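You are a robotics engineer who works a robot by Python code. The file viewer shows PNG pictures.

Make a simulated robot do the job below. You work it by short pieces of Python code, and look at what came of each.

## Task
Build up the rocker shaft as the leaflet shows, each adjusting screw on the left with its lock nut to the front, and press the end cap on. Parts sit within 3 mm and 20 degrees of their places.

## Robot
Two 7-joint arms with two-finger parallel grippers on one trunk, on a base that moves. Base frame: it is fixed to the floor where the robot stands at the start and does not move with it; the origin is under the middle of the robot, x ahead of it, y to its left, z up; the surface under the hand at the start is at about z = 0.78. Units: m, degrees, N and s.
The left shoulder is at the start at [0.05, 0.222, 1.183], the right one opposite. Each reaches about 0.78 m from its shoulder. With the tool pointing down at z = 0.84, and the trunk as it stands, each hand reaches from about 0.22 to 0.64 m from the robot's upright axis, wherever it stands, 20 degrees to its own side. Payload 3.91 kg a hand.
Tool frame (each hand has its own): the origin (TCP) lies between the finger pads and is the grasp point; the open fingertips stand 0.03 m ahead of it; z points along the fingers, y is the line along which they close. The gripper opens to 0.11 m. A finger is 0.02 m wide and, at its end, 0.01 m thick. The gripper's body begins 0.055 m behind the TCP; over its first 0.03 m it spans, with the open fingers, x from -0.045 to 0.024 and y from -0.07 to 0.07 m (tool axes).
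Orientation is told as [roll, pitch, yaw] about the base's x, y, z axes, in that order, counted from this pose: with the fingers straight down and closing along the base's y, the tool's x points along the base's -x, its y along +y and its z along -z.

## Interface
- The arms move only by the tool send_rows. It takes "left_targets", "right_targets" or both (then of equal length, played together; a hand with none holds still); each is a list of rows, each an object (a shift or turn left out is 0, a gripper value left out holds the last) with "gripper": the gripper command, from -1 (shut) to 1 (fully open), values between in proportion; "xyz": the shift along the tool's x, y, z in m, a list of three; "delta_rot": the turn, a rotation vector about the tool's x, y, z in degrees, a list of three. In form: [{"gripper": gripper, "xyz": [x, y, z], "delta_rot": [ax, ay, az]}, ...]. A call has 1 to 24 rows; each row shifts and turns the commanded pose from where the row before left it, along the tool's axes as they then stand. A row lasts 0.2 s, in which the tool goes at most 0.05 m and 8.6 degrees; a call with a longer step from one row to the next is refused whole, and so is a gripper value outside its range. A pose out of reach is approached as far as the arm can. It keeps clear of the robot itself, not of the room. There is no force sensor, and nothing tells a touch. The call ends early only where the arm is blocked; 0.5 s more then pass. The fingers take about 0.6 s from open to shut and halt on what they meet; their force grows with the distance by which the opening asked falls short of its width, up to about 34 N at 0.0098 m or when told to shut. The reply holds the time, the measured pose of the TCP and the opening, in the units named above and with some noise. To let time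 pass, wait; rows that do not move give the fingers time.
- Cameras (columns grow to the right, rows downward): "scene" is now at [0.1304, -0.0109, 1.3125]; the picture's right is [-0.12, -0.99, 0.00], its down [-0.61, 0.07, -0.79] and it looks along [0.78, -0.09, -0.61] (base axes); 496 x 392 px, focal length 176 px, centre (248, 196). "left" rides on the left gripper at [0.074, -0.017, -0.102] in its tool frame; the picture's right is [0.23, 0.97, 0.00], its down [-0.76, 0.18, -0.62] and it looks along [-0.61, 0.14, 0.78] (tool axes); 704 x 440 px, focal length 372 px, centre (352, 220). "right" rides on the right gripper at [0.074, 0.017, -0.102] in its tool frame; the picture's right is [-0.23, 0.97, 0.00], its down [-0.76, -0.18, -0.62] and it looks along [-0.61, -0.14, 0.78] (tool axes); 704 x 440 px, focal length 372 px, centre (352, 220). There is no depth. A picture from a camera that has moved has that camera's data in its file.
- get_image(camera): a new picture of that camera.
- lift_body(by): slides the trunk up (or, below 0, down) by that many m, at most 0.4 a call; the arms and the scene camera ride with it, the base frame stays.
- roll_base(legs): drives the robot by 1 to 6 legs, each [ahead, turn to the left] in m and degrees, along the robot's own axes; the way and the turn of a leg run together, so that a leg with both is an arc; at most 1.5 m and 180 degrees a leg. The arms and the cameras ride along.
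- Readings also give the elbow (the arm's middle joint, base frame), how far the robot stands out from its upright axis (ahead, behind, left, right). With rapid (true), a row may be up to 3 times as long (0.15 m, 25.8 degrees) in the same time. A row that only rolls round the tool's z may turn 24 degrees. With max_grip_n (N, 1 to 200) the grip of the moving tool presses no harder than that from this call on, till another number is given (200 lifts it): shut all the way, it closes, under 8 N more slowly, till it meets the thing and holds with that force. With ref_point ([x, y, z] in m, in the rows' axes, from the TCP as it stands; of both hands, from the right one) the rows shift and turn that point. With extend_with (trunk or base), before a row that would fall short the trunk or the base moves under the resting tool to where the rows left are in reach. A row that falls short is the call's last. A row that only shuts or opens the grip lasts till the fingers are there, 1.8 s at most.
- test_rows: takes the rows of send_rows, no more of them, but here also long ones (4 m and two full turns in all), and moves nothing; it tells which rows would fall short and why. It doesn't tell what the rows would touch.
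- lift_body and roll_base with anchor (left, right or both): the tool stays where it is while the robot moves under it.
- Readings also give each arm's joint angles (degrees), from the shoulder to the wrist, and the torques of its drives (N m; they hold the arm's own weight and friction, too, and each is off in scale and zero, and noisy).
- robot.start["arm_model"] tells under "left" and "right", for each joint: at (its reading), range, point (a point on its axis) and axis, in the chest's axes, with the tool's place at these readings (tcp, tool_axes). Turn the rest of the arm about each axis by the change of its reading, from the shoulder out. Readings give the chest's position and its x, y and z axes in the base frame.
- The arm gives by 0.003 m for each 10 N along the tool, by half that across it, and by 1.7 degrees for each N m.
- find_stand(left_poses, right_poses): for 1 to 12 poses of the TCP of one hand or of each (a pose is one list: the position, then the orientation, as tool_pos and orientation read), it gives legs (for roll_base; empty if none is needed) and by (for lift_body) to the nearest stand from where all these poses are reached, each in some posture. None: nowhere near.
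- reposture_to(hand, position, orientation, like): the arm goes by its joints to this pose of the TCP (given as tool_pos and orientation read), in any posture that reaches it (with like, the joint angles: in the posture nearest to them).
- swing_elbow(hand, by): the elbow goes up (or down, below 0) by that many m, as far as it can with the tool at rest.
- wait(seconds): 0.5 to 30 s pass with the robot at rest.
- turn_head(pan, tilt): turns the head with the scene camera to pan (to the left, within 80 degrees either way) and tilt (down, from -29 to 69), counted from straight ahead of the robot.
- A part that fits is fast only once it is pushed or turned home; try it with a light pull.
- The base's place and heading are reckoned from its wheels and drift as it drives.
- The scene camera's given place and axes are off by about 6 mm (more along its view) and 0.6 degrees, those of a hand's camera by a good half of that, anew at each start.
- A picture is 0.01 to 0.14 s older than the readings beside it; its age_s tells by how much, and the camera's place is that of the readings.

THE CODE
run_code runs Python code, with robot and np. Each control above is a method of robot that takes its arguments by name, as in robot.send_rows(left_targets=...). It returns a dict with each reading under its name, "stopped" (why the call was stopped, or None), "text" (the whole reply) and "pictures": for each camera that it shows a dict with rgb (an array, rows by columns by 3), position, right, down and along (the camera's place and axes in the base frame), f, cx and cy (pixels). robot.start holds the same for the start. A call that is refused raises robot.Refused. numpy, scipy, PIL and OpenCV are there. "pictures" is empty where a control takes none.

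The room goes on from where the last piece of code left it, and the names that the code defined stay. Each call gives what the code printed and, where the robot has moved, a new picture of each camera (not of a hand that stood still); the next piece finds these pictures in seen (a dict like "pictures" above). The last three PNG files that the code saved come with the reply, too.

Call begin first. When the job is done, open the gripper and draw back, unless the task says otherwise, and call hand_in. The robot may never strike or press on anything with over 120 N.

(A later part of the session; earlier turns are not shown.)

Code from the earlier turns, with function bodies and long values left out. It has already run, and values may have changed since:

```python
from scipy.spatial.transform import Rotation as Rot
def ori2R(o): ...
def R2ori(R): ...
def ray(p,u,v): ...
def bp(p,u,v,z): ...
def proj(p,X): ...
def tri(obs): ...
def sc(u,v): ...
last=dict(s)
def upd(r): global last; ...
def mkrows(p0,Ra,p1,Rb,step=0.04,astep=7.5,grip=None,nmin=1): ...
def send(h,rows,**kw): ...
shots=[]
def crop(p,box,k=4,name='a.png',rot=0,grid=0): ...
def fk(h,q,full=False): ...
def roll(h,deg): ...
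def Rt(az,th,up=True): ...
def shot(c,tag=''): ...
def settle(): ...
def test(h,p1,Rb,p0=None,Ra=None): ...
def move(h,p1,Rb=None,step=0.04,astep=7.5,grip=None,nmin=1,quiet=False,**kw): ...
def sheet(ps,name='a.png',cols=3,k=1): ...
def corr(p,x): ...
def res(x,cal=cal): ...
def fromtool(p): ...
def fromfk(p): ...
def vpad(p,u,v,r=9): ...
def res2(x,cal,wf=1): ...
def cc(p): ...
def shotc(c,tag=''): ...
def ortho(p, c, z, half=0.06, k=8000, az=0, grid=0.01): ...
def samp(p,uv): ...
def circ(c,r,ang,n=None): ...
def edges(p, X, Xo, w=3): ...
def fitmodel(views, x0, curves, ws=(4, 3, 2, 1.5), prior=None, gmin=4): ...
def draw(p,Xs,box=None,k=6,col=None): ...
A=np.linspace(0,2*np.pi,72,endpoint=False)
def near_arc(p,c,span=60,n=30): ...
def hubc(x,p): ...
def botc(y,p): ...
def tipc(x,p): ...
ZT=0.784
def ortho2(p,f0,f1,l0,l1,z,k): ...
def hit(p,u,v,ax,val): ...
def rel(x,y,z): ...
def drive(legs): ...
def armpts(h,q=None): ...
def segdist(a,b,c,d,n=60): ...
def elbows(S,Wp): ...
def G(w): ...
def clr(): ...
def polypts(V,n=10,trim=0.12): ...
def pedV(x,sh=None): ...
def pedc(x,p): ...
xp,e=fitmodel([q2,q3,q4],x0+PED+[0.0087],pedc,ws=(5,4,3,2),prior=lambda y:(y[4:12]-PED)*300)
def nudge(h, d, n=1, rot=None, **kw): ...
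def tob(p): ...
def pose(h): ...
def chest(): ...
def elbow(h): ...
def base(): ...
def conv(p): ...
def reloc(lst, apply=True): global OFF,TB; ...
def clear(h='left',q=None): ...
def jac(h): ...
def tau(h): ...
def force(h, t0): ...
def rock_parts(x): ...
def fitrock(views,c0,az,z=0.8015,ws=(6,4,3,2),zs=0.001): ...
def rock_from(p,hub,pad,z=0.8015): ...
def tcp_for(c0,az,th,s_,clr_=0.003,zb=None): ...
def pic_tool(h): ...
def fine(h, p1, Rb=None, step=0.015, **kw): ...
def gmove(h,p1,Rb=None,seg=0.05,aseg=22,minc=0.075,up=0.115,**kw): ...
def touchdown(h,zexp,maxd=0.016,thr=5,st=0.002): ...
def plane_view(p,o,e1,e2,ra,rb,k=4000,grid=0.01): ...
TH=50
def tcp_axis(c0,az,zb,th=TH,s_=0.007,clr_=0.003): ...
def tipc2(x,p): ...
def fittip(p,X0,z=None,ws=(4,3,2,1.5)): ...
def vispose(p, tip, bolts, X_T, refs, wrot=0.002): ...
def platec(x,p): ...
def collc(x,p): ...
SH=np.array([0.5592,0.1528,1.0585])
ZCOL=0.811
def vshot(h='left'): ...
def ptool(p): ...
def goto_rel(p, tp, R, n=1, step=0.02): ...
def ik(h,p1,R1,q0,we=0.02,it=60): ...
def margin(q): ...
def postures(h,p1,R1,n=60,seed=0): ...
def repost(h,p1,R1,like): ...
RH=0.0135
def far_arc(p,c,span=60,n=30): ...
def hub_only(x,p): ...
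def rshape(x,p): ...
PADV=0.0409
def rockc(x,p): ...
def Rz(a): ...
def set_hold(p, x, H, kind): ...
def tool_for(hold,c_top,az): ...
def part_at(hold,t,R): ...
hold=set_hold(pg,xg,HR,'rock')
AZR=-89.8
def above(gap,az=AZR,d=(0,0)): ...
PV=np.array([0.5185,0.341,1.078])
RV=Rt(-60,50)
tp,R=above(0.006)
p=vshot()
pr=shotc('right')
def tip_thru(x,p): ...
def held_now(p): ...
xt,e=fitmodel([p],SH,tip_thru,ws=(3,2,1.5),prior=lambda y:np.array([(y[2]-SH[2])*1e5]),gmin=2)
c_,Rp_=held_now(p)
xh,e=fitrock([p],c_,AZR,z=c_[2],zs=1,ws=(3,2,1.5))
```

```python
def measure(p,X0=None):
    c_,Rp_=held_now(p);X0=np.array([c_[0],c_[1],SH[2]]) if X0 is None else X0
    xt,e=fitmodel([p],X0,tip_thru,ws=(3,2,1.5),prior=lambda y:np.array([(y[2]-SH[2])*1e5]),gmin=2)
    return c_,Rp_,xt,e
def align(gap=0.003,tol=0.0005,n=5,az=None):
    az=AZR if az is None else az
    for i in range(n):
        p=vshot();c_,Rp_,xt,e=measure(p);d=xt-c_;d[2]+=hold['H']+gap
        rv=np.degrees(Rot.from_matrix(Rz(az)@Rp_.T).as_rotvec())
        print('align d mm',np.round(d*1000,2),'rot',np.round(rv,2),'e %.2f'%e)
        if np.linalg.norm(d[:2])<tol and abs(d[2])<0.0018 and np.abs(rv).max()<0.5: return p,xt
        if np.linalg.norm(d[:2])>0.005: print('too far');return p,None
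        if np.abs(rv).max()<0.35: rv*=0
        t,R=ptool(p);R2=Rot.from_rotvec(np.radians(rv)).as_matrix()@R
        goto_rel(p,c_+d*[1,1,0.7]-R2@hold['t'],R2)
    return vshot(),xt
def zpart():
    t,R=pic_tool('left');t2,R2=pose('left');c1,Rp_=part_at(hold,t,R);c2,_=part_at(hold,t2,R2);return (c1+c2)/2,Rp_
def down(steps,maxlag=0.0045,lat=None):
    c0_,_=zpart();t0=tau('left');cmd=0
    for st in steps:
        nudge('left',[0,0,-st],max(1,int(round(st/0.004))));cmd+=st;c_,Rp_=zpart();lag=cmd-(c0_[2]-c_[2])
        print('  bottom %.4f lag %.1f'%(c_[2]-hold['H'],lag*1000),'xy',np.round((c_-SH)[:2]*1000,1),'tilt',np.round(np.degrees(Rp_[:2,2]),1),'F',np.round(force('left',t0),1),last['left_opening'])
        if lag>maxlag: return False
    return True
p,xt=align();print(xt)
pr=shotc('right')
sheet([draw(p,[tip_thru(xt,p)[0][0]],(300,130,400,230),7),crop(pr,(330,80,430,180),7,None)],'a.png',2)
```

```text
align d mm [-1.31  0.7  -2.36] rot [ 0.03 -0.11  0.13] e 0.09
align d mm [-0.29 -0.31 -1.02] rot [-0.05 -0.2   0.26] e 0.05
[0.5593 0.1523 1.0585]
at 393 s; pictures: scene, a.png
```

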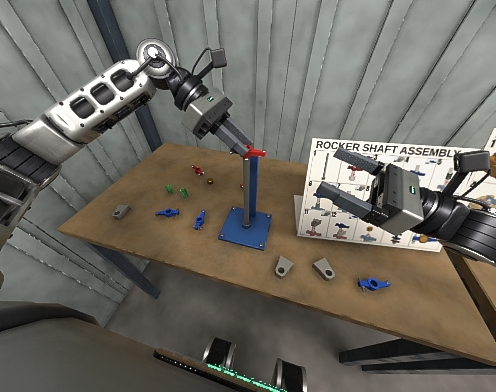

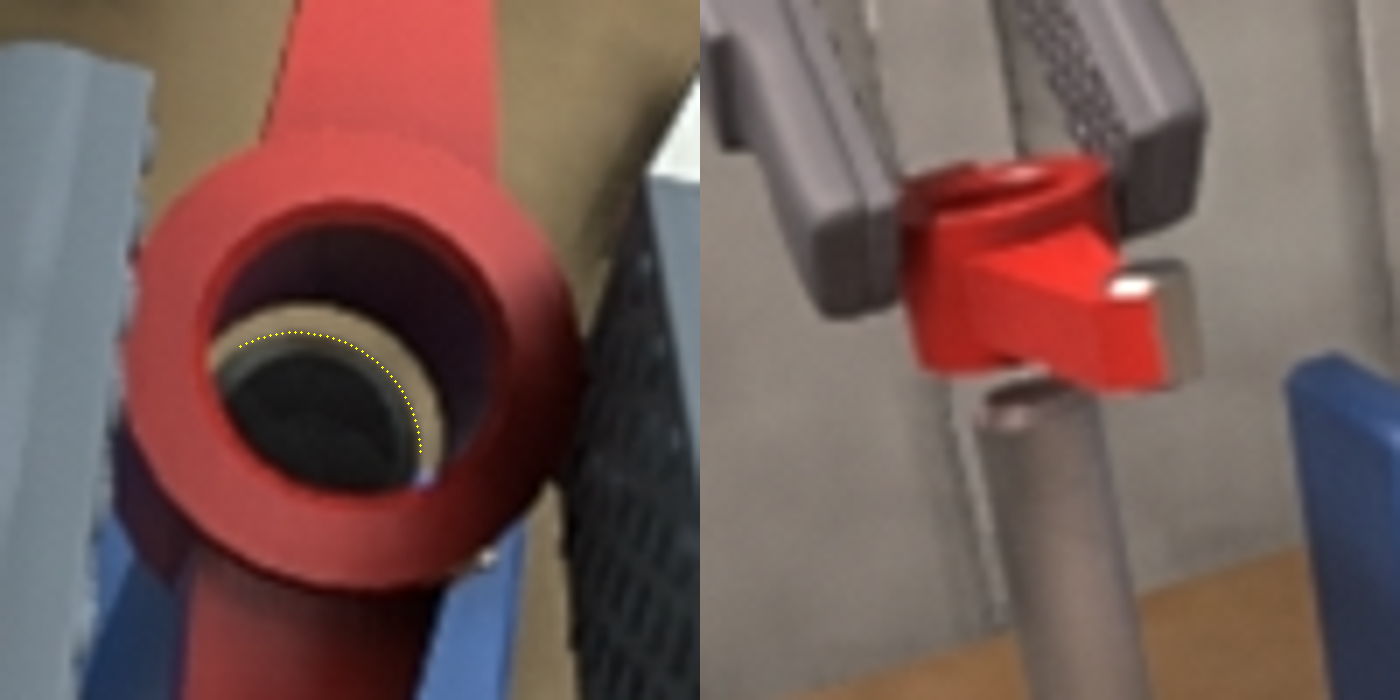

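```python
ok=down([0.003,0.003,0.003,0.004,0.004,0.008]);print(ok)
p=vshot();pr=shotc('right');c_,Rp_=held_now(p)
xh,e=fitrock([p],c_,AZR,z=c_[2],zs=1,ws=(3,2,1.5));print((xh[:3]-c_)*1000,xh[3],e)
sheet([draw(p,[k[0] for k in rockc(xh,p)],(280,70,420,210),5),crop(pr,(330,90,430,190),7,None)],'a.png',2)
```

```text
bottom 1.0583 lag -1.4 xy [0.5 0.1] tilt [0.1 0.1] F [ 1.6 -1.2  0. ] 0.0264
  bottom 1.0562 lag -0.5 xy [-0.6  1.4] tilt [0.2 0. ] F [ 0.6 -0.2  0.4] 0.0264
  bottom 1.0535 lag -0.1 xy [-0.2  0.2] tilt [0.1 0. ] F [ 1.5 -2.   0.7] 0.0264
  bottom 1.0524 lag 2.8 xy [-0.5 -1. ] tilt [0.  0.6] F [ 2.8 -5.2  4.9] 0.0265
  bottom 1.0461 lag 0.5 xy [-0.2 -0.8] tilt [0.1 0.4] F [ 2.6 -6.3  1.3] 0.0264
  bottom 1.0390 lag 1.4 xy [-0.5 -1.5] tilt [0.1 0.4] F [ 1.6 -6.1  3.1] 0.0264
True
[0.7668 1.1614 2.8802] -0.09133234188741955 0.236755223632568
at 397 s; pictures: scene, left, a.png
```

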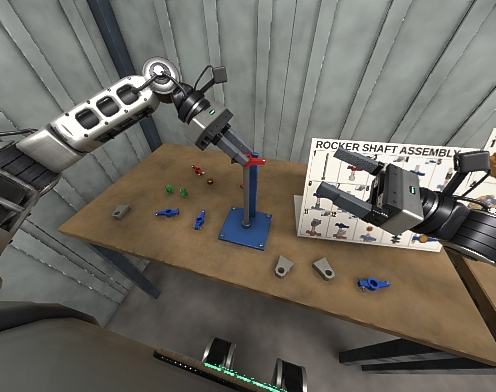

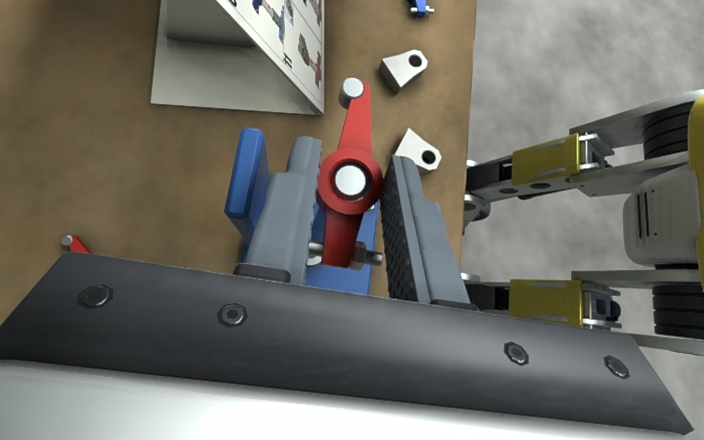

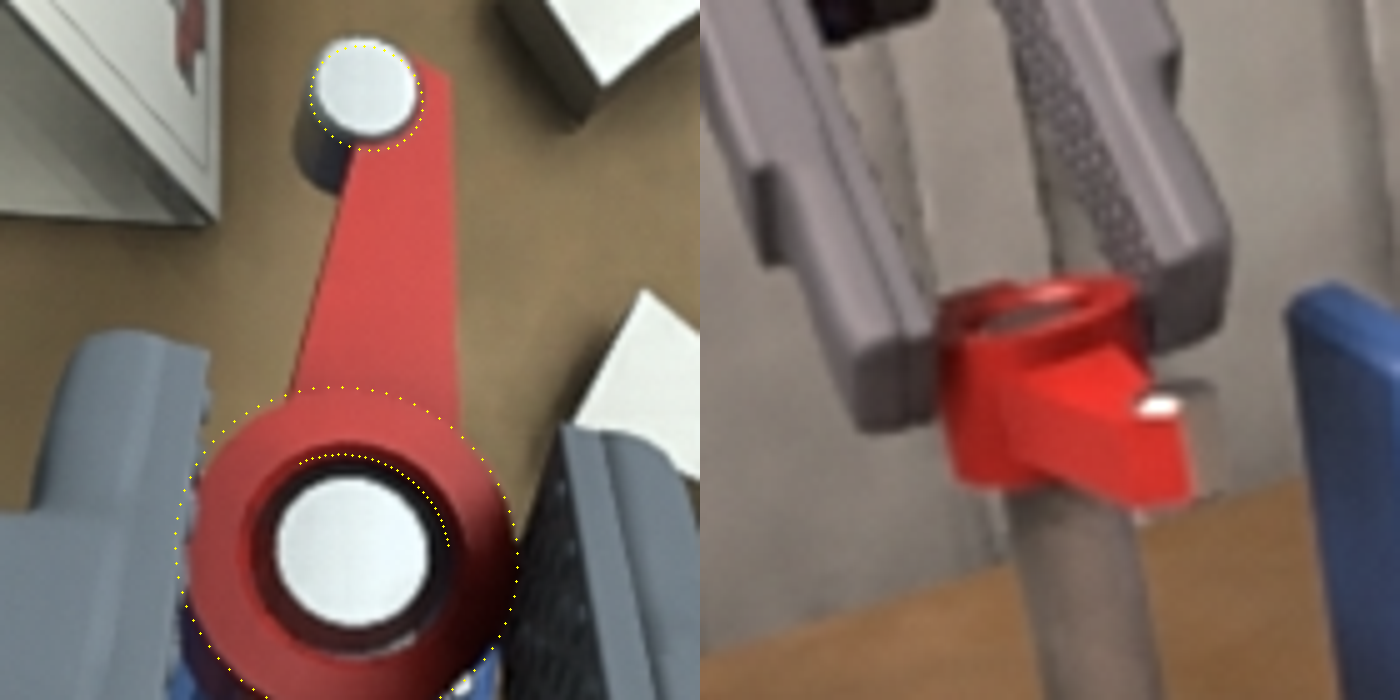

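```python
pal=[q for q in shots if q['cam']=='left' and q['id']<p['id']][-1]
def rock6(x,p):
    c0=np.array(x[:3]);Rm=Rot.from_rotvec(x[3:6]*10).as_matrix()@Rz(AZR);e1,e2,ez=Rm.T;b=np.radians(6.3)
    v=c0+PADV*(np.cos(b)*e1+np.sin(b)*e2)-0.0035*ez
    out=[(circ(c0,RH,A,ez),circ(c0,0.02,A,ez)),(circ(v,0.0048,A[::2],ez),circ(v,0.02,A[::2],ez))]
    t=np.linspace(-0.003,0.003,10)[:,None];e_=c0-0.0345*e1-0.003*ez+t*e2;out.append((e_,e_-0.001*e1))
    return out
for q in(cc(pal),p):
    c_,Rp_=held_now(q);y,e=fitmodel([q],[*c_,0,0,0],rock6,ws=(3,2,1.5,1.5));print((y[:3]-c_)*1000,np.degrees(y[3:]*10),e)
sheet([crop(q,(290,70,410,280),5,None) for q in(pal,p)]+[draw(p,[k[0] for k in rock6(y,p)],(290,70,410,280),5)],'a.png',3)
```

```text
[-0.1327 -0.3523 -2.0905] [-1.6471  1.9077  0.5102] 0.10202706186251906
[-0.0875 -0.0221 -1.466 ] [-5.2678  0.3852  0.7076] 0.10306860011509507
at 397 s; pictures: a.png
```

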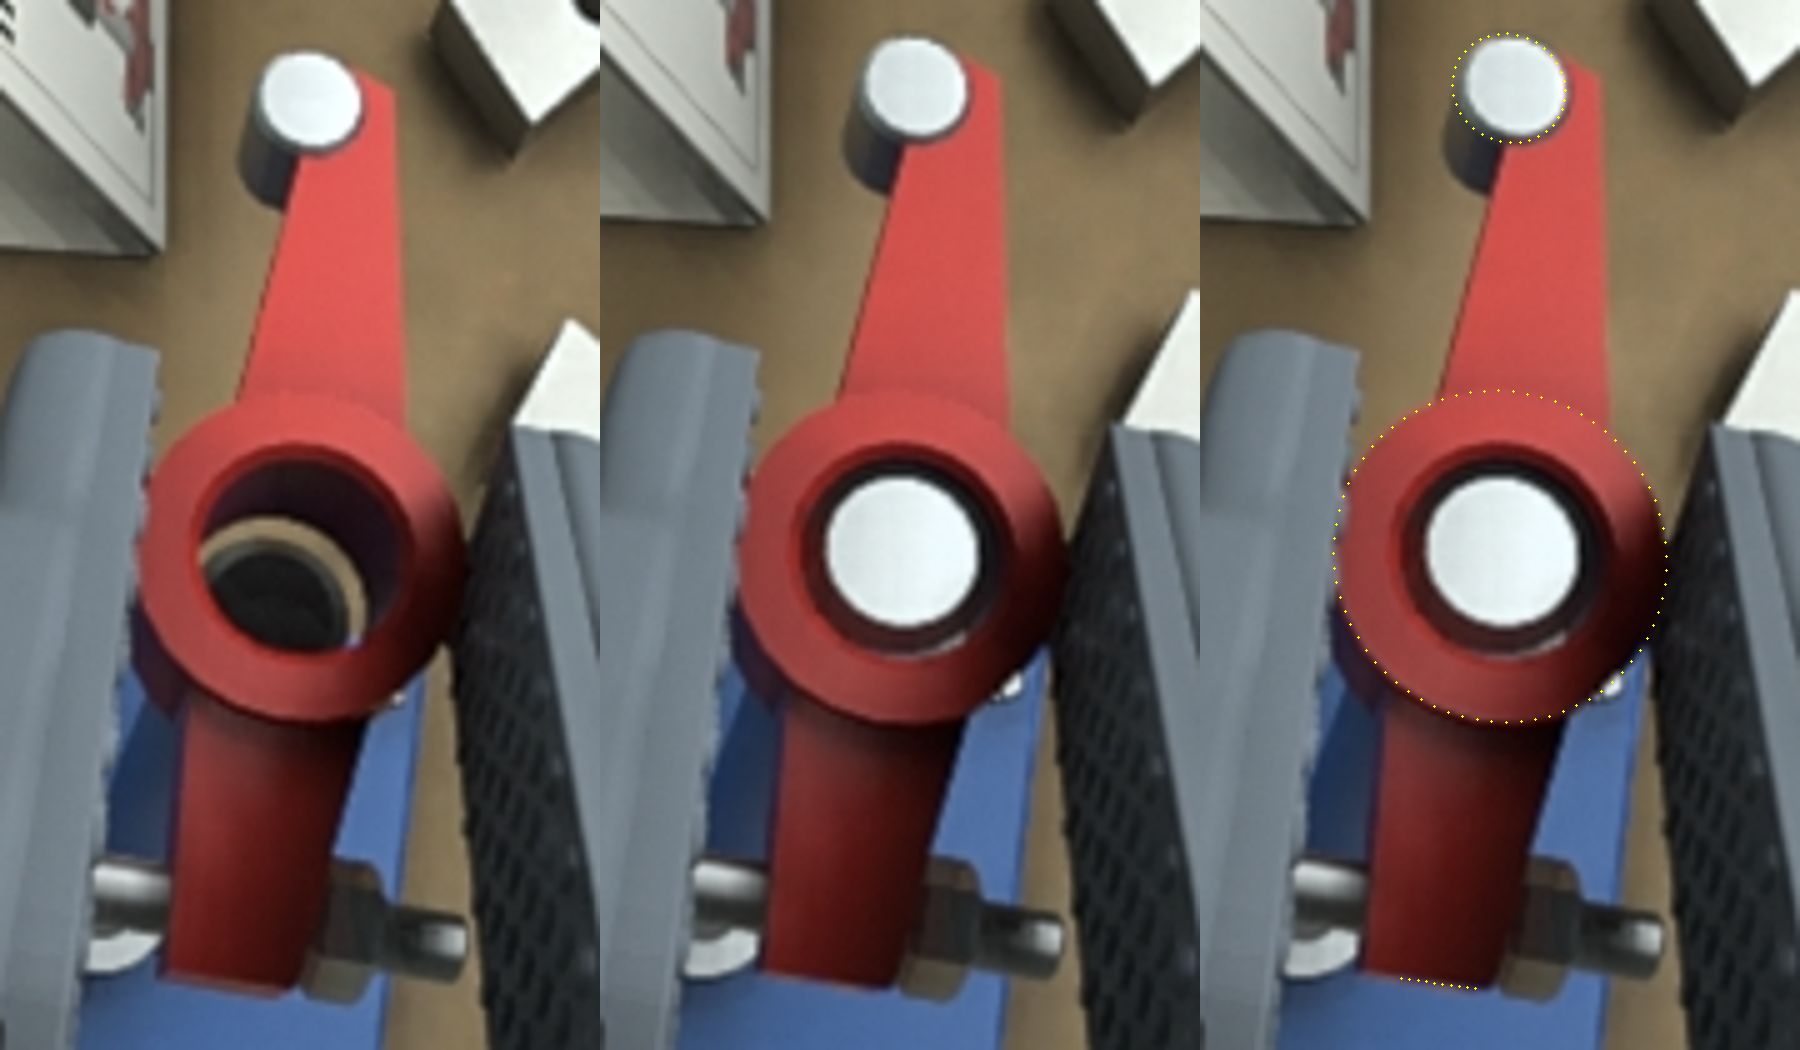

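```python
LOG=[];FREE=[False]
def upd(r):
    global last
    prev=last.get('left_joint angles')
    for k,v in r.items():
        if k!='pictures': last[k]=v
    if 'left_joint torques' in r: LOG.append((FREE[0],np.array(r['left_joint angles']),np.array(prev),np.array(r['left_joint torques'])))
    return r
SH=np.array([0.559,0.1517,1.056])
t0=tau('left');nudge('left',[0.0002,-0.0011,0]);print(force('left',t0))
ok=down([0.008]*4+[0.012]*6,maxlag=0.005);print(ok,clear(),last['left_joint angles'])
p=vshot();pr=shotc('right')
sheet([crop(p,(290,70,410,280),4,None),crop(pr,(300,100,480,310),4,None)],'a.png',2)
```

```text
[-2.5564  3.4509  0.0767]
  bottom 1.0307 lag 0.0 xy [-0.6  0.6] tilt [0.2 0.1] F [ 2.8 -1.6 -1.9] 0.0264
  bottom 1.0223 lag -0.4 xy [-0.4  0.4] tilt [-0.1  0.1] F [ 3.7 -2.  -2. ] 0.0264
  bottom 1.0136 lag -1.0 xy [0.6 0.4] tilt [0.2 0.1] F [ 1.5 -1.8 -1.5] 0.0264
  bottom 1.0056 lag -1.0 xy [-0.9 -0.5] tilt [0.2 0. ] F [ 1.7 -2.5 -1.9] 0.0264
  bottom 0.9941 lag -0.5 xy [-0. -0.] tilt [0.1 0.1] F [ 1.9 -3.6 -1.4] 0.0264
  bottom 0.9824 lag -0.2 xy [ 0.5 -0.6] tilt [0.1 0.3] F [ 3.8 -6.  -2.7] 0.0264
  bottom 0.9703 lag -0.3 xy [-0.2 -0.9] tilt [0.2 0.3] F [ 4.2 -6.2 -1.8] 0.0264
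  bottom 0.9582 lag -0.4 xy [-0.   0.3] tilt [0.  0.3] F [ 2.7 -4.6 -1.2] 0.0264
  bottom 0.9470 lag 0.4 xy [-0.4  0. ] tilt [0.2 0.2] F [ 4.7 -6.6 -2.9] 0.0264
  bottom 0.9340 lag -0.6 xy [-0.3 -0.2] tilt [0.2 0.3] F [ 5.3 -7.1 -2.9] 0.0264
True (0.155, 'fore', 'plateL') [56.8, 51.1, -58.2, 98.2, -68.2, 66.6, -57.7]
at 407 s; pictures: scene, left, a.png
```

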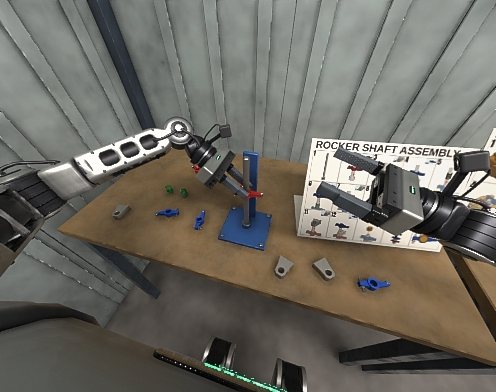

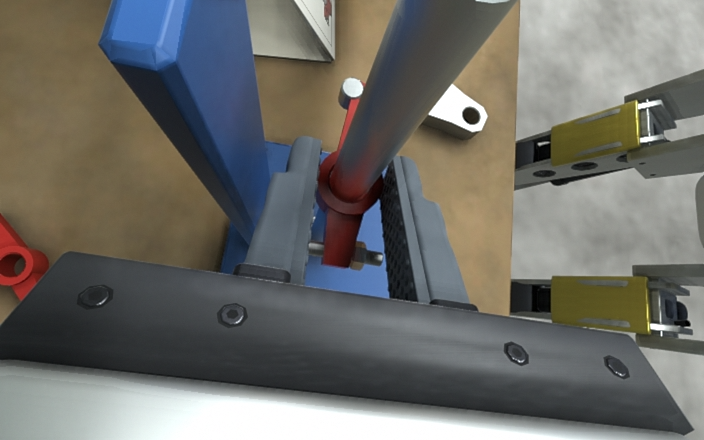

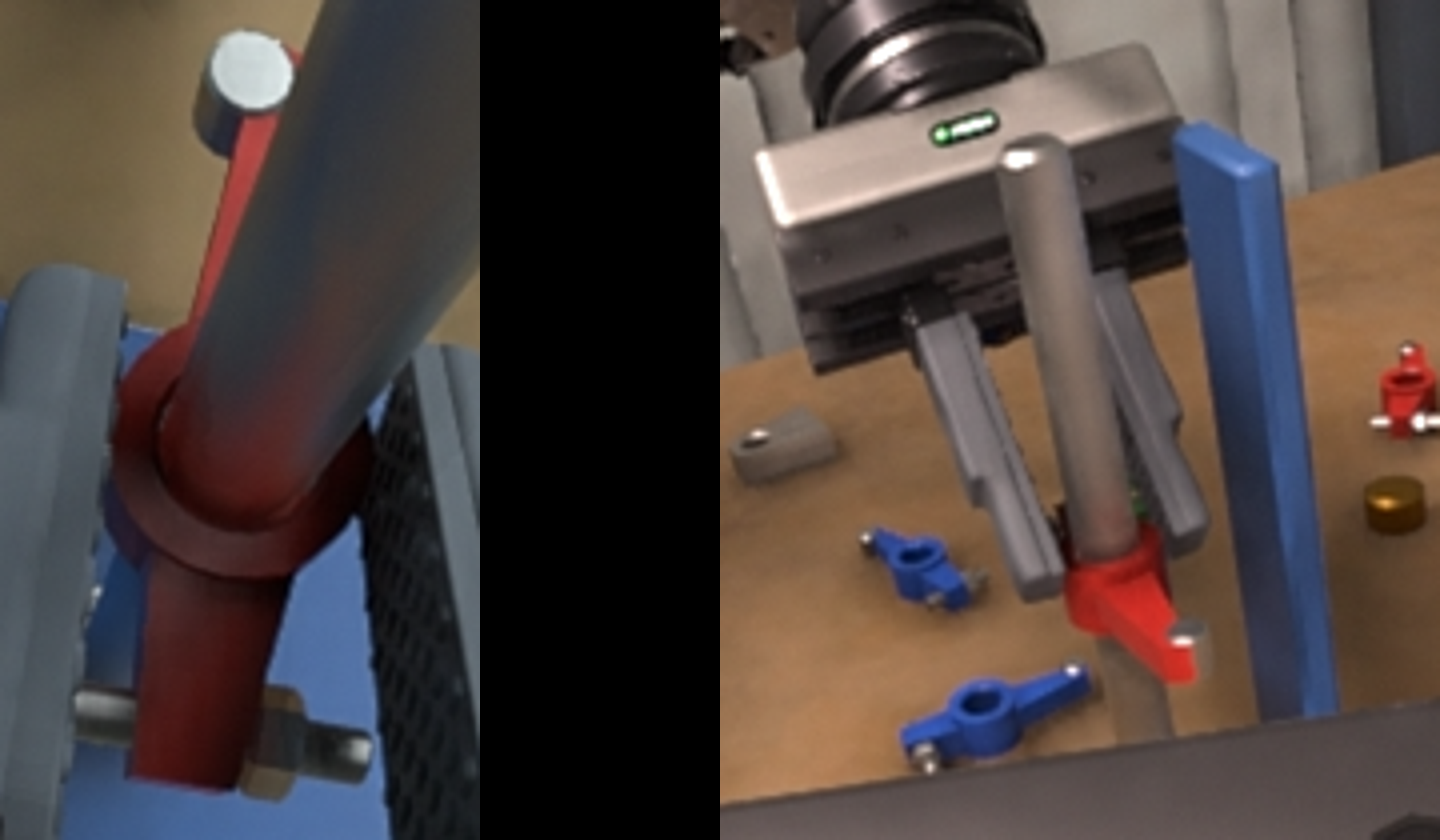

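```python
t0=tau('left');nudge('left',[0.0005,-0.0007,0]);print(force('left',t0))
ok=down([0.012]*5,maxlag=0.005)
nudge('left',[0.0003,-0.0004,0])
zb=zpart()[0][2]-hold['H'];n=int((zb-ZCOL-0.006)/0.012)+1
ok=ok and down([(zb-ZCOL-0.006)/n]*n,maxlag=0.005);print(ok,clear(),last['left_joint angles'],elbow('left'))
if ok: print(down([0.002]*7,maxlag=0.0028))
p=vshot();pr=shotc('right')
```

```text
[ 0.4466  0.0999 -0.0165]
  bottom 0.9222 lag 0.3 xy [-0.4 -0.4] tilt [0.2 0.2] F [-1.9 -0.4  1.3] 0.0264
  bottom 0.9106 lag 0.7 xy [-0.2 -0.1] tilt [0.2 0.3] F [ 1.6 -1.4 -0.8] 0.0264
  bottom 0.8985 lag 0.6 xy [ 0.1 -1. ] tilt [0.2 0.2] F [-1.1  1.8 -0.3] 0.0264
  bottom 0.8864 lag 0.5 xy [0.5 0.3] tilt [0.1 0.2] F [-0.4  0.5  0.8] 0.0264
  bottom 0.8760 lag 2.1 xy [-0.4  0.2] tilt [0.2 0.1] F [-2.5  0.9  0.4] 0.0264
  bottom 0.8622 lag -1.9 xy [-0.8 -0.4] tilt [0.3 0.2] F [0.7 0.3 0.1] 0.0264
  bottom 0.8504 lag -2.0 xy [ 0.2 -0.4] tilt [0.3 0. ] F [ 1.1  0.8 -0.4] 0.0264
  bottom 0.8383 lag -2.2 xy [-1.  -0.2] tilt [0.4 0.2] F [ 1.5 -0.1 -0.9] 0.0264
  bottom 0.8274 lag -1.3 xy [-1.  -0.1] tilt [0.3 0.3] F [ 3.1 -2.2 -0.8] 0.0264
  bottom 0.8158 lag -1.2 xy [-0.6 -0.3] tilt [0.3 0.3] F [ 5.3 -2.9 -2.7] 0.0264
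True (0.15, 'fore', 'plateL') [45.6, 46.1, -61.1, 87.7, -71.1, 59.9, -72.4] [0.3135 0.4624 1.0109]
  bottom 0.8144 lag 0.6 xy [-0.2  0.1] tilt [0.3 0.2] F [-3.6  2.1  2.8] 0.0264
  bottom 0.8112 lag -0.6 xy [-0.5 -0.2] tilt [0.1 0.3] F [0.  0.5 0.6] 0.0264
  bottom 0.8112 lag 1.4 xy [-0.5 -0.2] tilt [0.1 0.3] F [-3.1  2.7  5.3] 0.0264
  bottom 0.8109 lag 3.1 xy [-0.5  0.6] tilt [0.2 0.4] F [-2.8  2.5  7.6] 0.0265
False
at 419 s; pictures: scene, left
```

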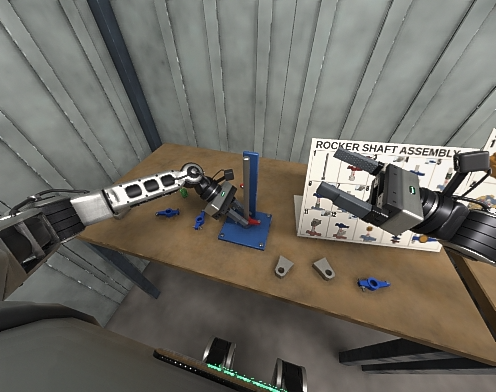

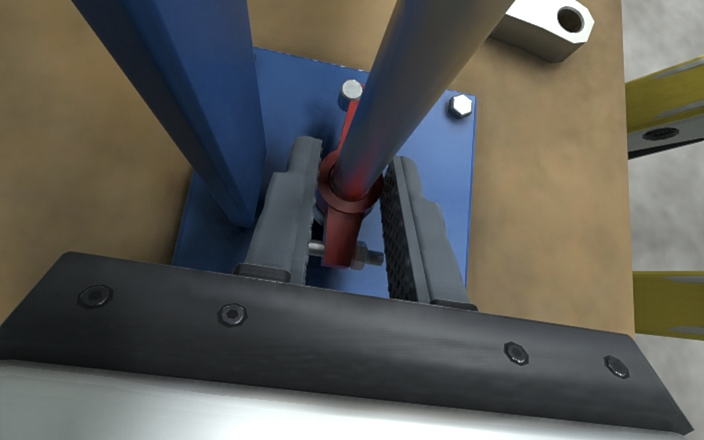

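```python
def release(w,back=0.08,unload=0.002):
    nudge('left',[0,0,unload])
    send('left',[{'gripper':G(w)}]);print('open',last['left_opening'])
    R=pose('left')[1];d=-R[:,2];d=d+[0,0,0.15];d/=np.linalg.norm(d)
    nudge('left',d*0.03,4);nudge('left',d*(back-0.03),2);FREE[0]=True
release(0.034)
send('left',[{'gripper':G(0.07)}])
p=vshot()
crop(p,(250,0,500,200),4,'a.png')
```

```text
open 0.0336
at 423 s; pictures: scene, left, a.png
```

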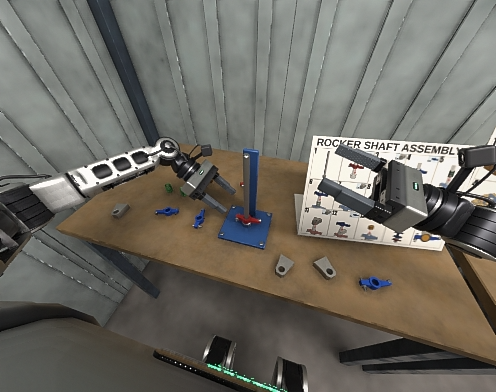

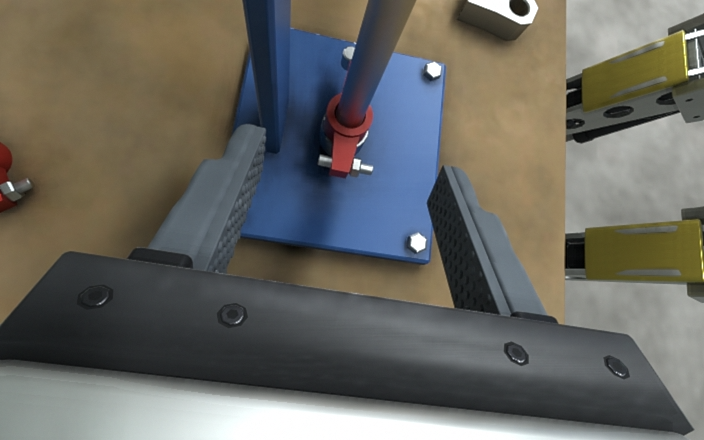

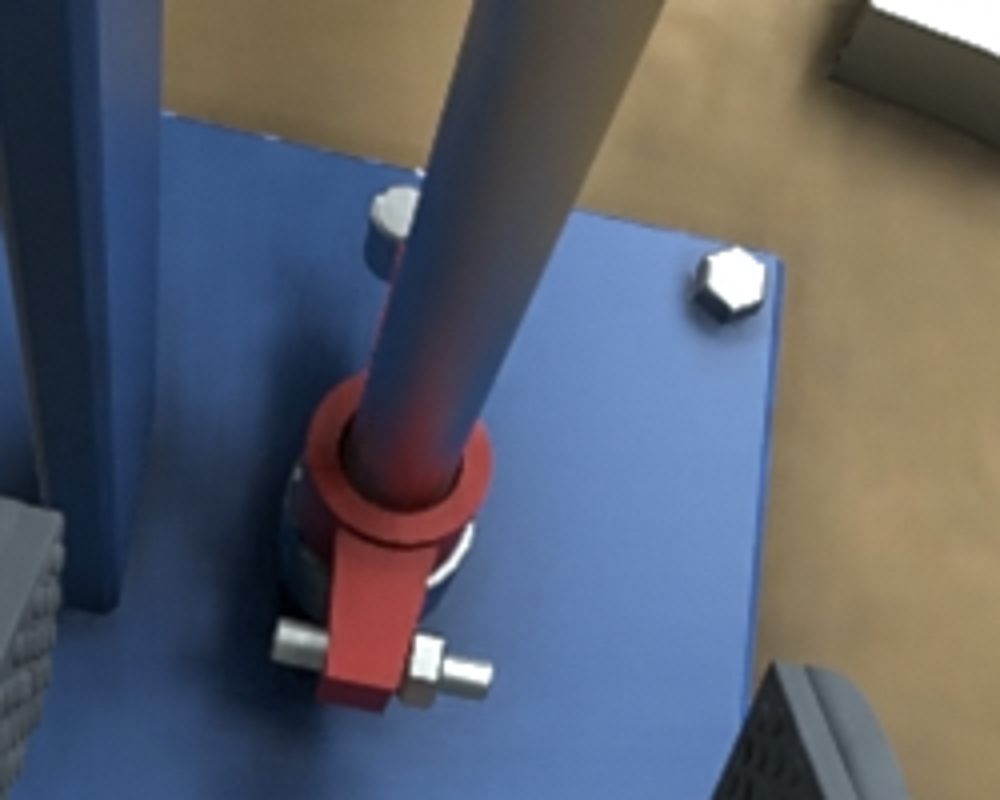

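```python
PO_AWAY=np.array([0.50,-0.20,1.14]);RO_AWAY=Rt(70,85)
move('right',PO_AWAY,RO_AWAY)
gmove('left',[0.53,0.27,0.98],Rt(-80,50),seg=0.1)
gmove('left',[0.44,0.16,0.96],Rt(-55,50),seg=0.05)
p=vshot();print(proj(p,[0.44,0.025,0.803]))
tp,Rg=tcp_axis([0.44,0.025],-20,ZT)
print(test('left',tp,Rg))
for m in postures('left',tp,Rg,40)[:6]: print(m)
```

```text
right at [ 0.5002 -0.1991  1.1378] err mm [ 0.2  0.9 -2.2] deg [0.02 0.07 0.14] open 0.1101 q [80.7, 94.2, -80.5, 119.1, -6.2, 44.3, -85.2]
left at [0.5291 0.2681 0.9811] err mm [-0.9 -1.9  1.1] deg [-0.12 -0.48  0.38] open 0.0695 q [49.1, 71.2, -50.4, 106.7, -60.5, 63.0, -59.3]
   min clearance (0.263, 'fore', 'plateL') elbow [0.2405 0.5365 1.0884]
left at [0.4434 0.1642 0.961 ] err mm [3.4 4.2 1. ] deg [ 0.07 -0.11 -0.91] open 0.0695 q [42.1, 73.4, -57.8, 144.0, -119.5, 42.5, 14.0]
   min clearance (0.232, 'fore', 'shaft') elbow [0.2254 0.5399 1.085 ]
[431.5508 139.2485]
left hand would fall short: row 1, 2, 3 (row 1: joint 4 at its end (1 is at the shoulder); short by 0.061 m and 11.0 degrees; another posture of the arm reaches the last pose; with extend_with the robot looks for a place from which the rows are in reach)
(19.3430965911555, array([  -4.,   15.,  -58.,  125.,  -26.,  -70., -141.]), array([0.14, 0.32, 0.86]))
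(19.343008750998195, array([  -6.,   14.,  -55.,  125.,  -27.,  -69., -143.]), array([0.13, 0.31, 0.86]))
(19.342899420082276, array([   2.,   18.,  -63.,  125.,  -25.,  -73., -134.]), array([0.17, 0.33, 0.86]))
(19.341102048039403, array([ 39.,  25., -98., 125., -13., -85., -99.]), array([0.33, 0.37, 0.93]))
(19.337931029910735, array([   2.,   18.,  -63.,  125.,  -25.,  -73., -134.]), array([0.17, 0.33, 0.86]))
(19.335897783969756, array([  54.,   21., -112.,  125.,   -7.,  -88.,  -85.]), array([0.38, 0.35, 0.98]))
at 429 s; pictures: scene, right, left
```

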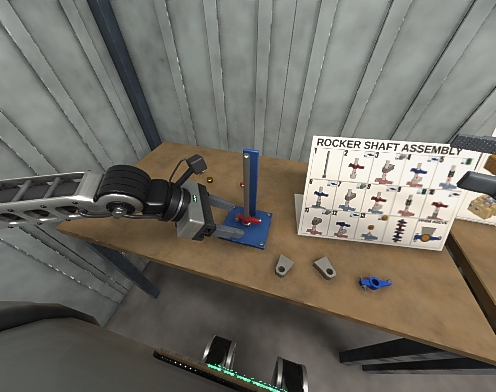

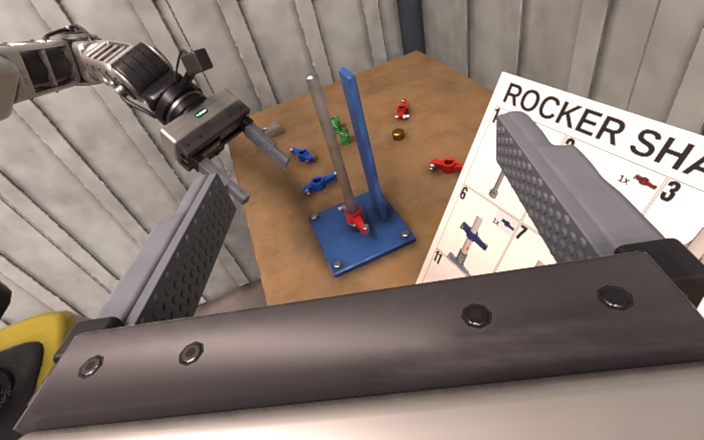

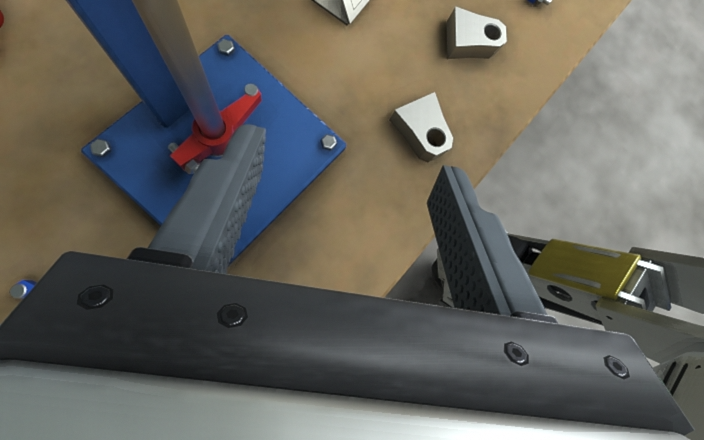

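```python
gmove('left',[0.52,0.30,0.94],Rt(-60,50),seg=0.1)
r=upd(robot.swing_elbow(hand='left',by=-0.06));print(elbow('left'),last['left_joint angles'])
tp,Rg=tcp_axis([0.492,0.597],-10,ZT)
gmove('left',[0.51,0.45,0.92],Rt(-30,50),seg=0.08)
gmove('left',tp+[0,0,0.07],Rg,seg=0.08)
p=vshot();print(proj(p,[0.492,0.597,0.803]),test('left',tp,Rg))
```

```text
left at [0.5161 0.2994 0.938 ] err mm [-3.9 -0.6 -2. ] deg [ 0.04 -0.27  0.25] open 0.0695 q [40.0, 83.7, -55.2, 116.0, -64.3, 38.4, -50.2]
   min clearance (0.254, 'fore', 'shaft') elbow [0.1904 0.5525 1.1197]
[0.1785 0.5425 1.0686] [6.0, 74.0, -14.4, 116.1, -75.8, 49.1, -44.3]
left at [0.5099 0.4515 0.9195] err mm [-0.1  1.5 -0.5] deg [-0.26 -0.2  -0.21] open 0.0695 q [15.2, 103.0, -48.4, 109.8, -21.4, 16.2, -78.6]
   min clearance (0.355, 'fore', 'shaft') elbow [0.15   0.5512 1.2024]
left at [0.4767 0.5989 0.8836] err mm [ 0.5 -0.8 -0.3] deg [-0.35 -0.14 -0.24] open 0.0695 q [39.4, 102.7, -80.5, 92.3, 3.8, 19.1, -98.9]
   min clearance (0.426, 'upper', 'shaft') elbow [0.1237 0.5522 1.1914]
[329.5986 218.0846] every row is in reach
at 436 s; pictures: scene, left
```

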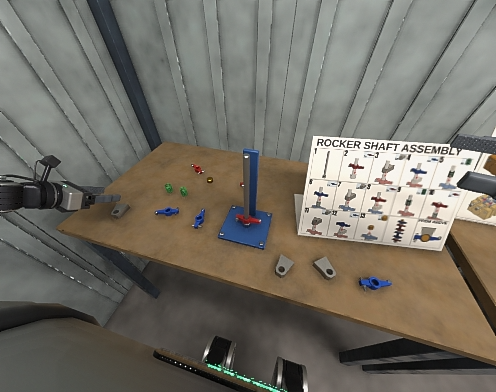

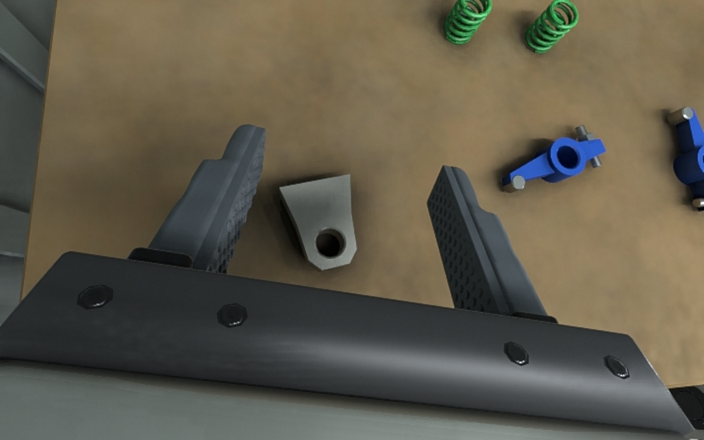

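```python
PED=list(xp[4:12]*0.97)
def pedc(x,p):
    sh=x[4:12] if len(x)>4 else PED;c0=np.array(x[:3]);fa=far_arc(p,c0,55)
    return polypts(pedV(x,sh))+[(circ(c0-[0,0,0.0008],x[12] if len(x)>4 else 0.00815,fa),circ(c0,0.02,fa))]
def fitped(views,c0,az,z=0.803,ws=(6,4,3,2),zs=0.001):
    return fitmodel(views,[c0[0],c0[1],z,az/1000],pedc,ws=ws,prior=lambda y:np.array([(y[2]-z)/zs*3]))
h=bp(p,330,243,0.803);f_=(bp(p,279,187,0.803)+bp(p,350,174,0.803))/2;az=np.degrees(np.arctan2(*(f_-h)[1::-1]))
xr,e=fitped([p],h,az,zs=0.0003);print(xr,e)
pv=[p]
tp,Rg=tcp_axis(xr,xr[3]*1000,ZT,s_=0.006);print(test('left',tp,Rg))
send('left',[{'gripper':G(0.06)}])
goto_rel(p,tp+[0,0,0.04],Rg);p=vshot();pv.append(p);xr,e=fitped([p],xr,xr[3]*1000,zs=0.0003);print(xr,e)
tp,Rg=tcp_axis(xr,xr[3]*1000,ZT,s_=0.006)
goto_rel(p,tp+[0,0,0.012],Rg);p=vshot();pv.append(p);xr,e=fitped([p],xr,xr[3]*1000,zs=0.0003);print(xr,e,last['left_joint angles'])
y,e=fitmodel([p],list(xr)+PED+[0.00815],pedc,ws=(3,2,1.5),prior=lambda y:np.r_[(y[2]-0.803)*1e5,(y[4:12]-PED)*100]);print(y,e)
draw(p,[k[0] for k in pedc(y,p)]).save('a.png')
```

```text
[0.4778 0.5969 0.803  0.0124] 0.20785843256557068
every row is in reach
[0.478  0.5941 0.803  0.0123] 0.31475301881249435
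[0.4776 0.5959 0.803  0.0128] 0.15053968364721534 [97.0, 103.7, -136.8, 101.8, -0.5, -11.3, -92.1]
[ 0.4778  0.5959  0.803   0.0123  0.0365  0.0207  0.0135  0.0158 -0.0069  0.0139 -0.0138  0.008   0.008 ] 0.035779574604928296
at 440 s; pictures: scene, left, a.png
```

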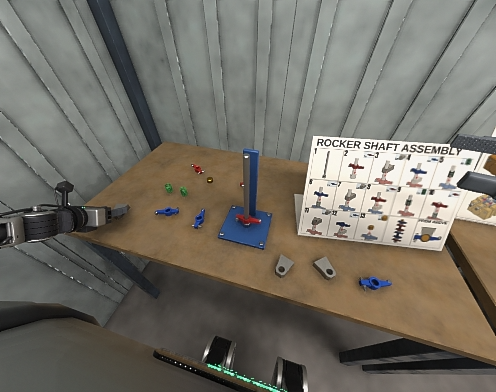

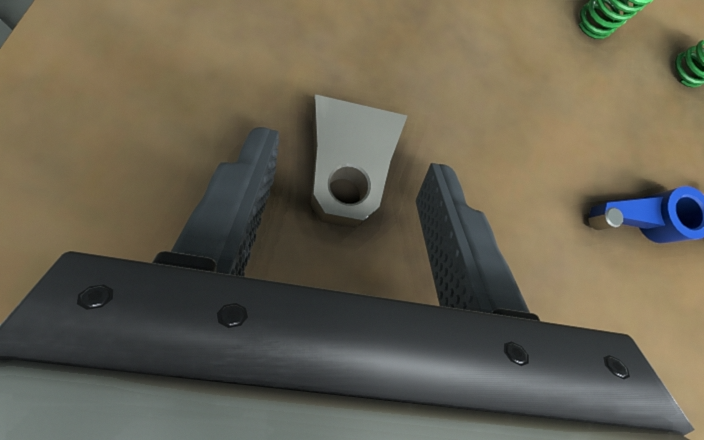

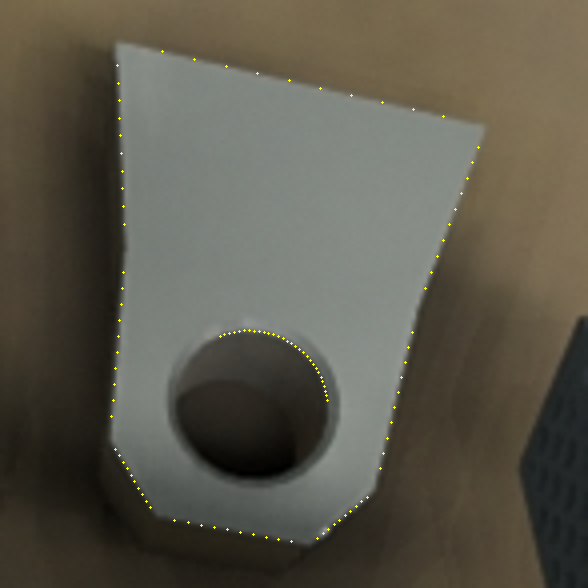

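```python
PED=list(y[4:12]);FREE[0]=False
def ped_bot(x,p):
    fa=far_arc(p,x,45);return [(circ([y[0],y[1],y[2]-x[3]],0.008,fa),circ([y[0],y[1],y[2]-x[3]],0.02,fa))]
print('thickness',fitmodel([p],[*y[:3],0.019],ped_bot,ws=(3,2,1.5),gmin=0.3,prior=lambda v:(v[:3]-y[:3])*1e5))
def pedc(x,p):
    c0=np.array(x[:3]);fa=far_arc(p,c0,55)
    return polypts(pedV(x,PED))+[(circ(c0-[0,0,0.0008],0.008,fa),circ(c0,0.02,fa))]
xr,e=fitped([p],xr,xr[3]*1000,zs=1,ws=(2,1.5));print(xr,e)
tp,Rg=tcp_axis(xr,xr[3]*1000,ZT,s_=0.006)
goto_rel(p,tp,Rg,n=2);p=vshot();xr,e=fitped([p],xr,xr[3]*1000,zs=1,ws=(4,3,2,1.5));print(xr,e)
tp,Rg=tcp_axis(xr,xr[3]*1000,ZT,s_=0.006);print('off',(ptool(p)[0]-tp)*1000)
send('left',[{'gripper':G(0.040)}])
send('left',[{'gripper':-1}],max_grip_n=20);pg=vshot();print(last['left_opening'])
xg,e=fitped([pg],xr,xr[3]*1000,z=xr[2],zs=1,ws=(3,2,1.5));print(xg,e)
hold=set_hold(pg,xg,0.020,'ped');print(hold)
nudge('left',[0,0,0.02],3);ph=vshot();print(last['left_opening'])
c_,Rp_=held_now(ph);xh,e=fitped([ph],c_,xg[3]*1000,z=c_[2],zs=1,ws=(3,2,1.5));print((xh[:3]-c_)*1000,xh[3],e)
sheet([draw(pg,[k[0] for k in pedc(xg,pg)],(280,60,440,240),5),draw(ph,[k[0] for k in pedc(xh,ph)],(280,60,440,240),5)],'a.png',2)
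```

```text
thickness (array([0.4778, 0.5959, 0.803 , 0.0185]), 0.060692090960174756)
[0.4778 0.5959 0.803  0.0123] 0.03775283647537683
[0.4784 0.5966 0.8022 0.0123] 0.04573511860138744
off [-1.2862 -0.1774 -0.2718]
0.0
[0.4791 0.5975 0.8004 0.0079] 0.042604894289509906
{'t': array([ 0.0023, -0.0006,  0.0233]), 'R': array([[ 0.6398,  0.0478,  0.7671],
       [ 0.0756, -0.9972, -0.0008],
       [ 0.7649,  0.0586, -0.6415]]), 'H': 0.02, 'kind': 'ped'}
0.0
[ 0.9382 -0.1454 -2.7302] 0.008360478436817196 0.03200410241758065
at 446 s; pictures: scene, left, a.png
```

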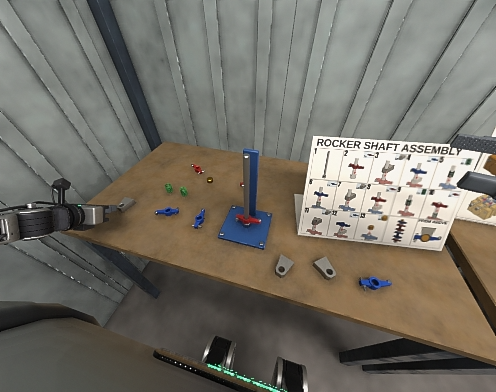

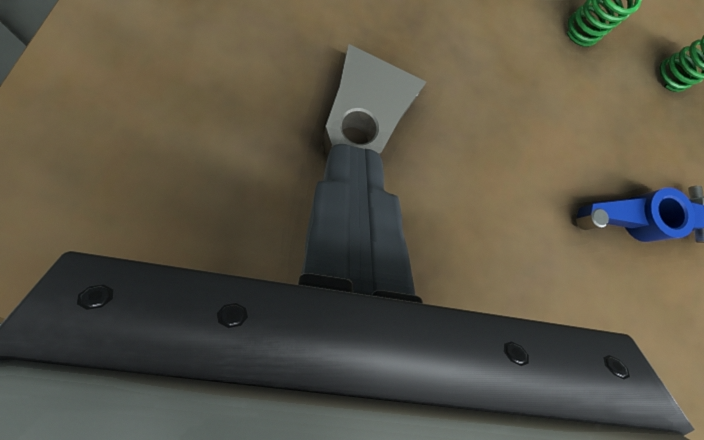

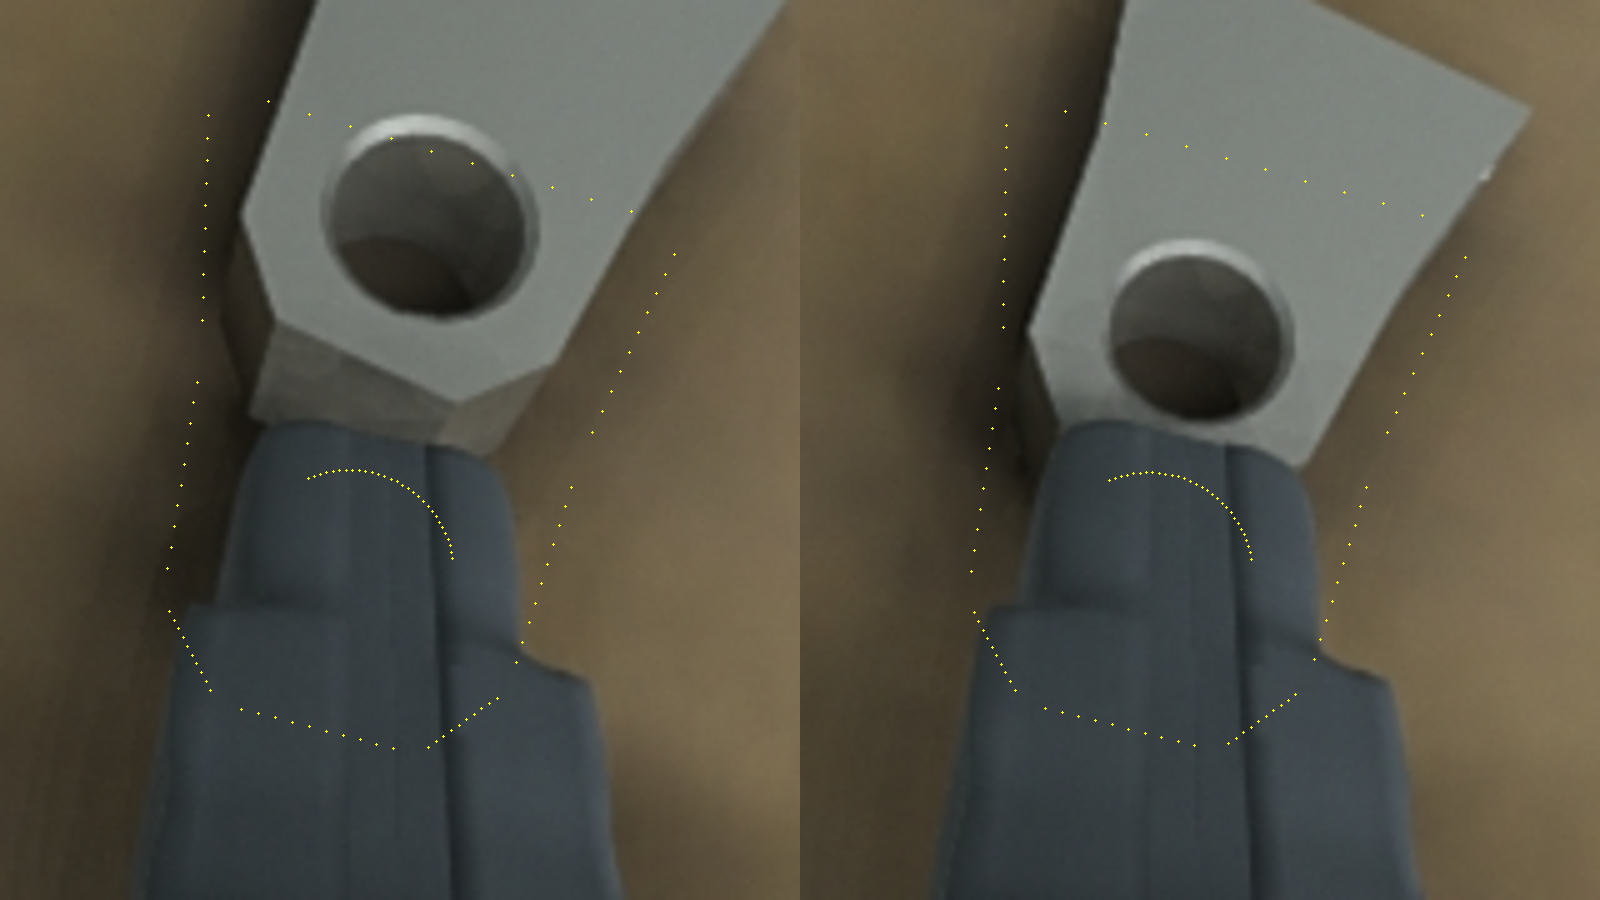

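```python
send('left',[{'gripper':G(0.06)}]);p=vshot()
h=bp(p,360,127,0.8022);f_=(bp(p,349,44,0.8022)+bp(p,426,82,0.8022))/2;az=np.degrees(np.arctan2(*(f_-h)[1::-1]))
xr,e=fitped([p],h,az,z=0.8022,zs=0.001,ws=(4,3,2));print(xr,e)
tp,Rg=tcp_axis(xr,xr[3]*1000,ZT,s_=0.014,clr_=0.001);print(test('left',tp,Rg))
goto_rel(p,tp+[0,0,0.02],Rg);p=vshot();xr,e=fitped([p],xr,xr[3]*1000,z=0.8022,zs=1,ws=(4,3,2));print(xr,e)
def rel_tcp(xr,H,s_,clr_,th=TH): return tcp_axis(xr,xr[3]*1000,xr[2]-H,th,s_,clr_)
HP=0.0195
tp,Rg=rel_tcp(xr,HP,0.014,0.002)
goto_rel(p,tp+[0,0,0.003],Rg,n=2);p=vshot();xr,e=fitped([p],xr,xr[3]*1000,zs=1,ws=(4,3,2,1.5));print(xr,e)
tp,Rg=rel_tcp(xr,HP,0.014,0.002);goto_rel(p,tp,Rg);p=vshot();xr,e=fitped([p],xr,xr[3]*1000,zs=1,ws=(4,3,2,1.5));print(xr,e)
tp,Rg=rel_tcp(xr,HP,0.014,0.002);print('off',(ptool(p)[0]-tp)*1000)
ims=[]
for w in(0.040,0.0362,0.0325):
    send('left',[{'gripper':G(w)}],max_grip_n=20);p=vshot();x_,e=fitped([p],xr,xr[3]*1000,zs=1,ws=(6,4,3,2,1.5));print(w,last['left_opening'],(x_-xr)*1000,e)
    ims.append(draw(p,[k[0] for k in pedc(x_,p)],(280,80,440,260),4))
sheet(ims,'a.png',3)
```

```text
[ 0.5072  0.6014  0.8022 -0.0023] 0.055023757422709846
every row is in reach
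[ 0.507   0.601   0.8042 -0.002 ] 0.06266235338287215
[ 0.5088  0.6021  0.8018 -0.0021] 0.04319164076846134
[ 0.5074  0.6021  0.8032 -0.0021] 0.043669453852642925
off [0.3621 0.4116 0.4273]
0.04 0.0444 [ 0.0955 -0.0042 -0.144  -0.0115] 0.04300013177535513
0.0362 0.0363 [ 0.1009 -0.046  -0.2016  0.0154] 0.06719936981979693
0.0325 0.0321 [ 0.4529 -0.6344 -5.6789  0.4468] 0.2139402431197324
at 454 s; pictures: scene, left, a.png
```

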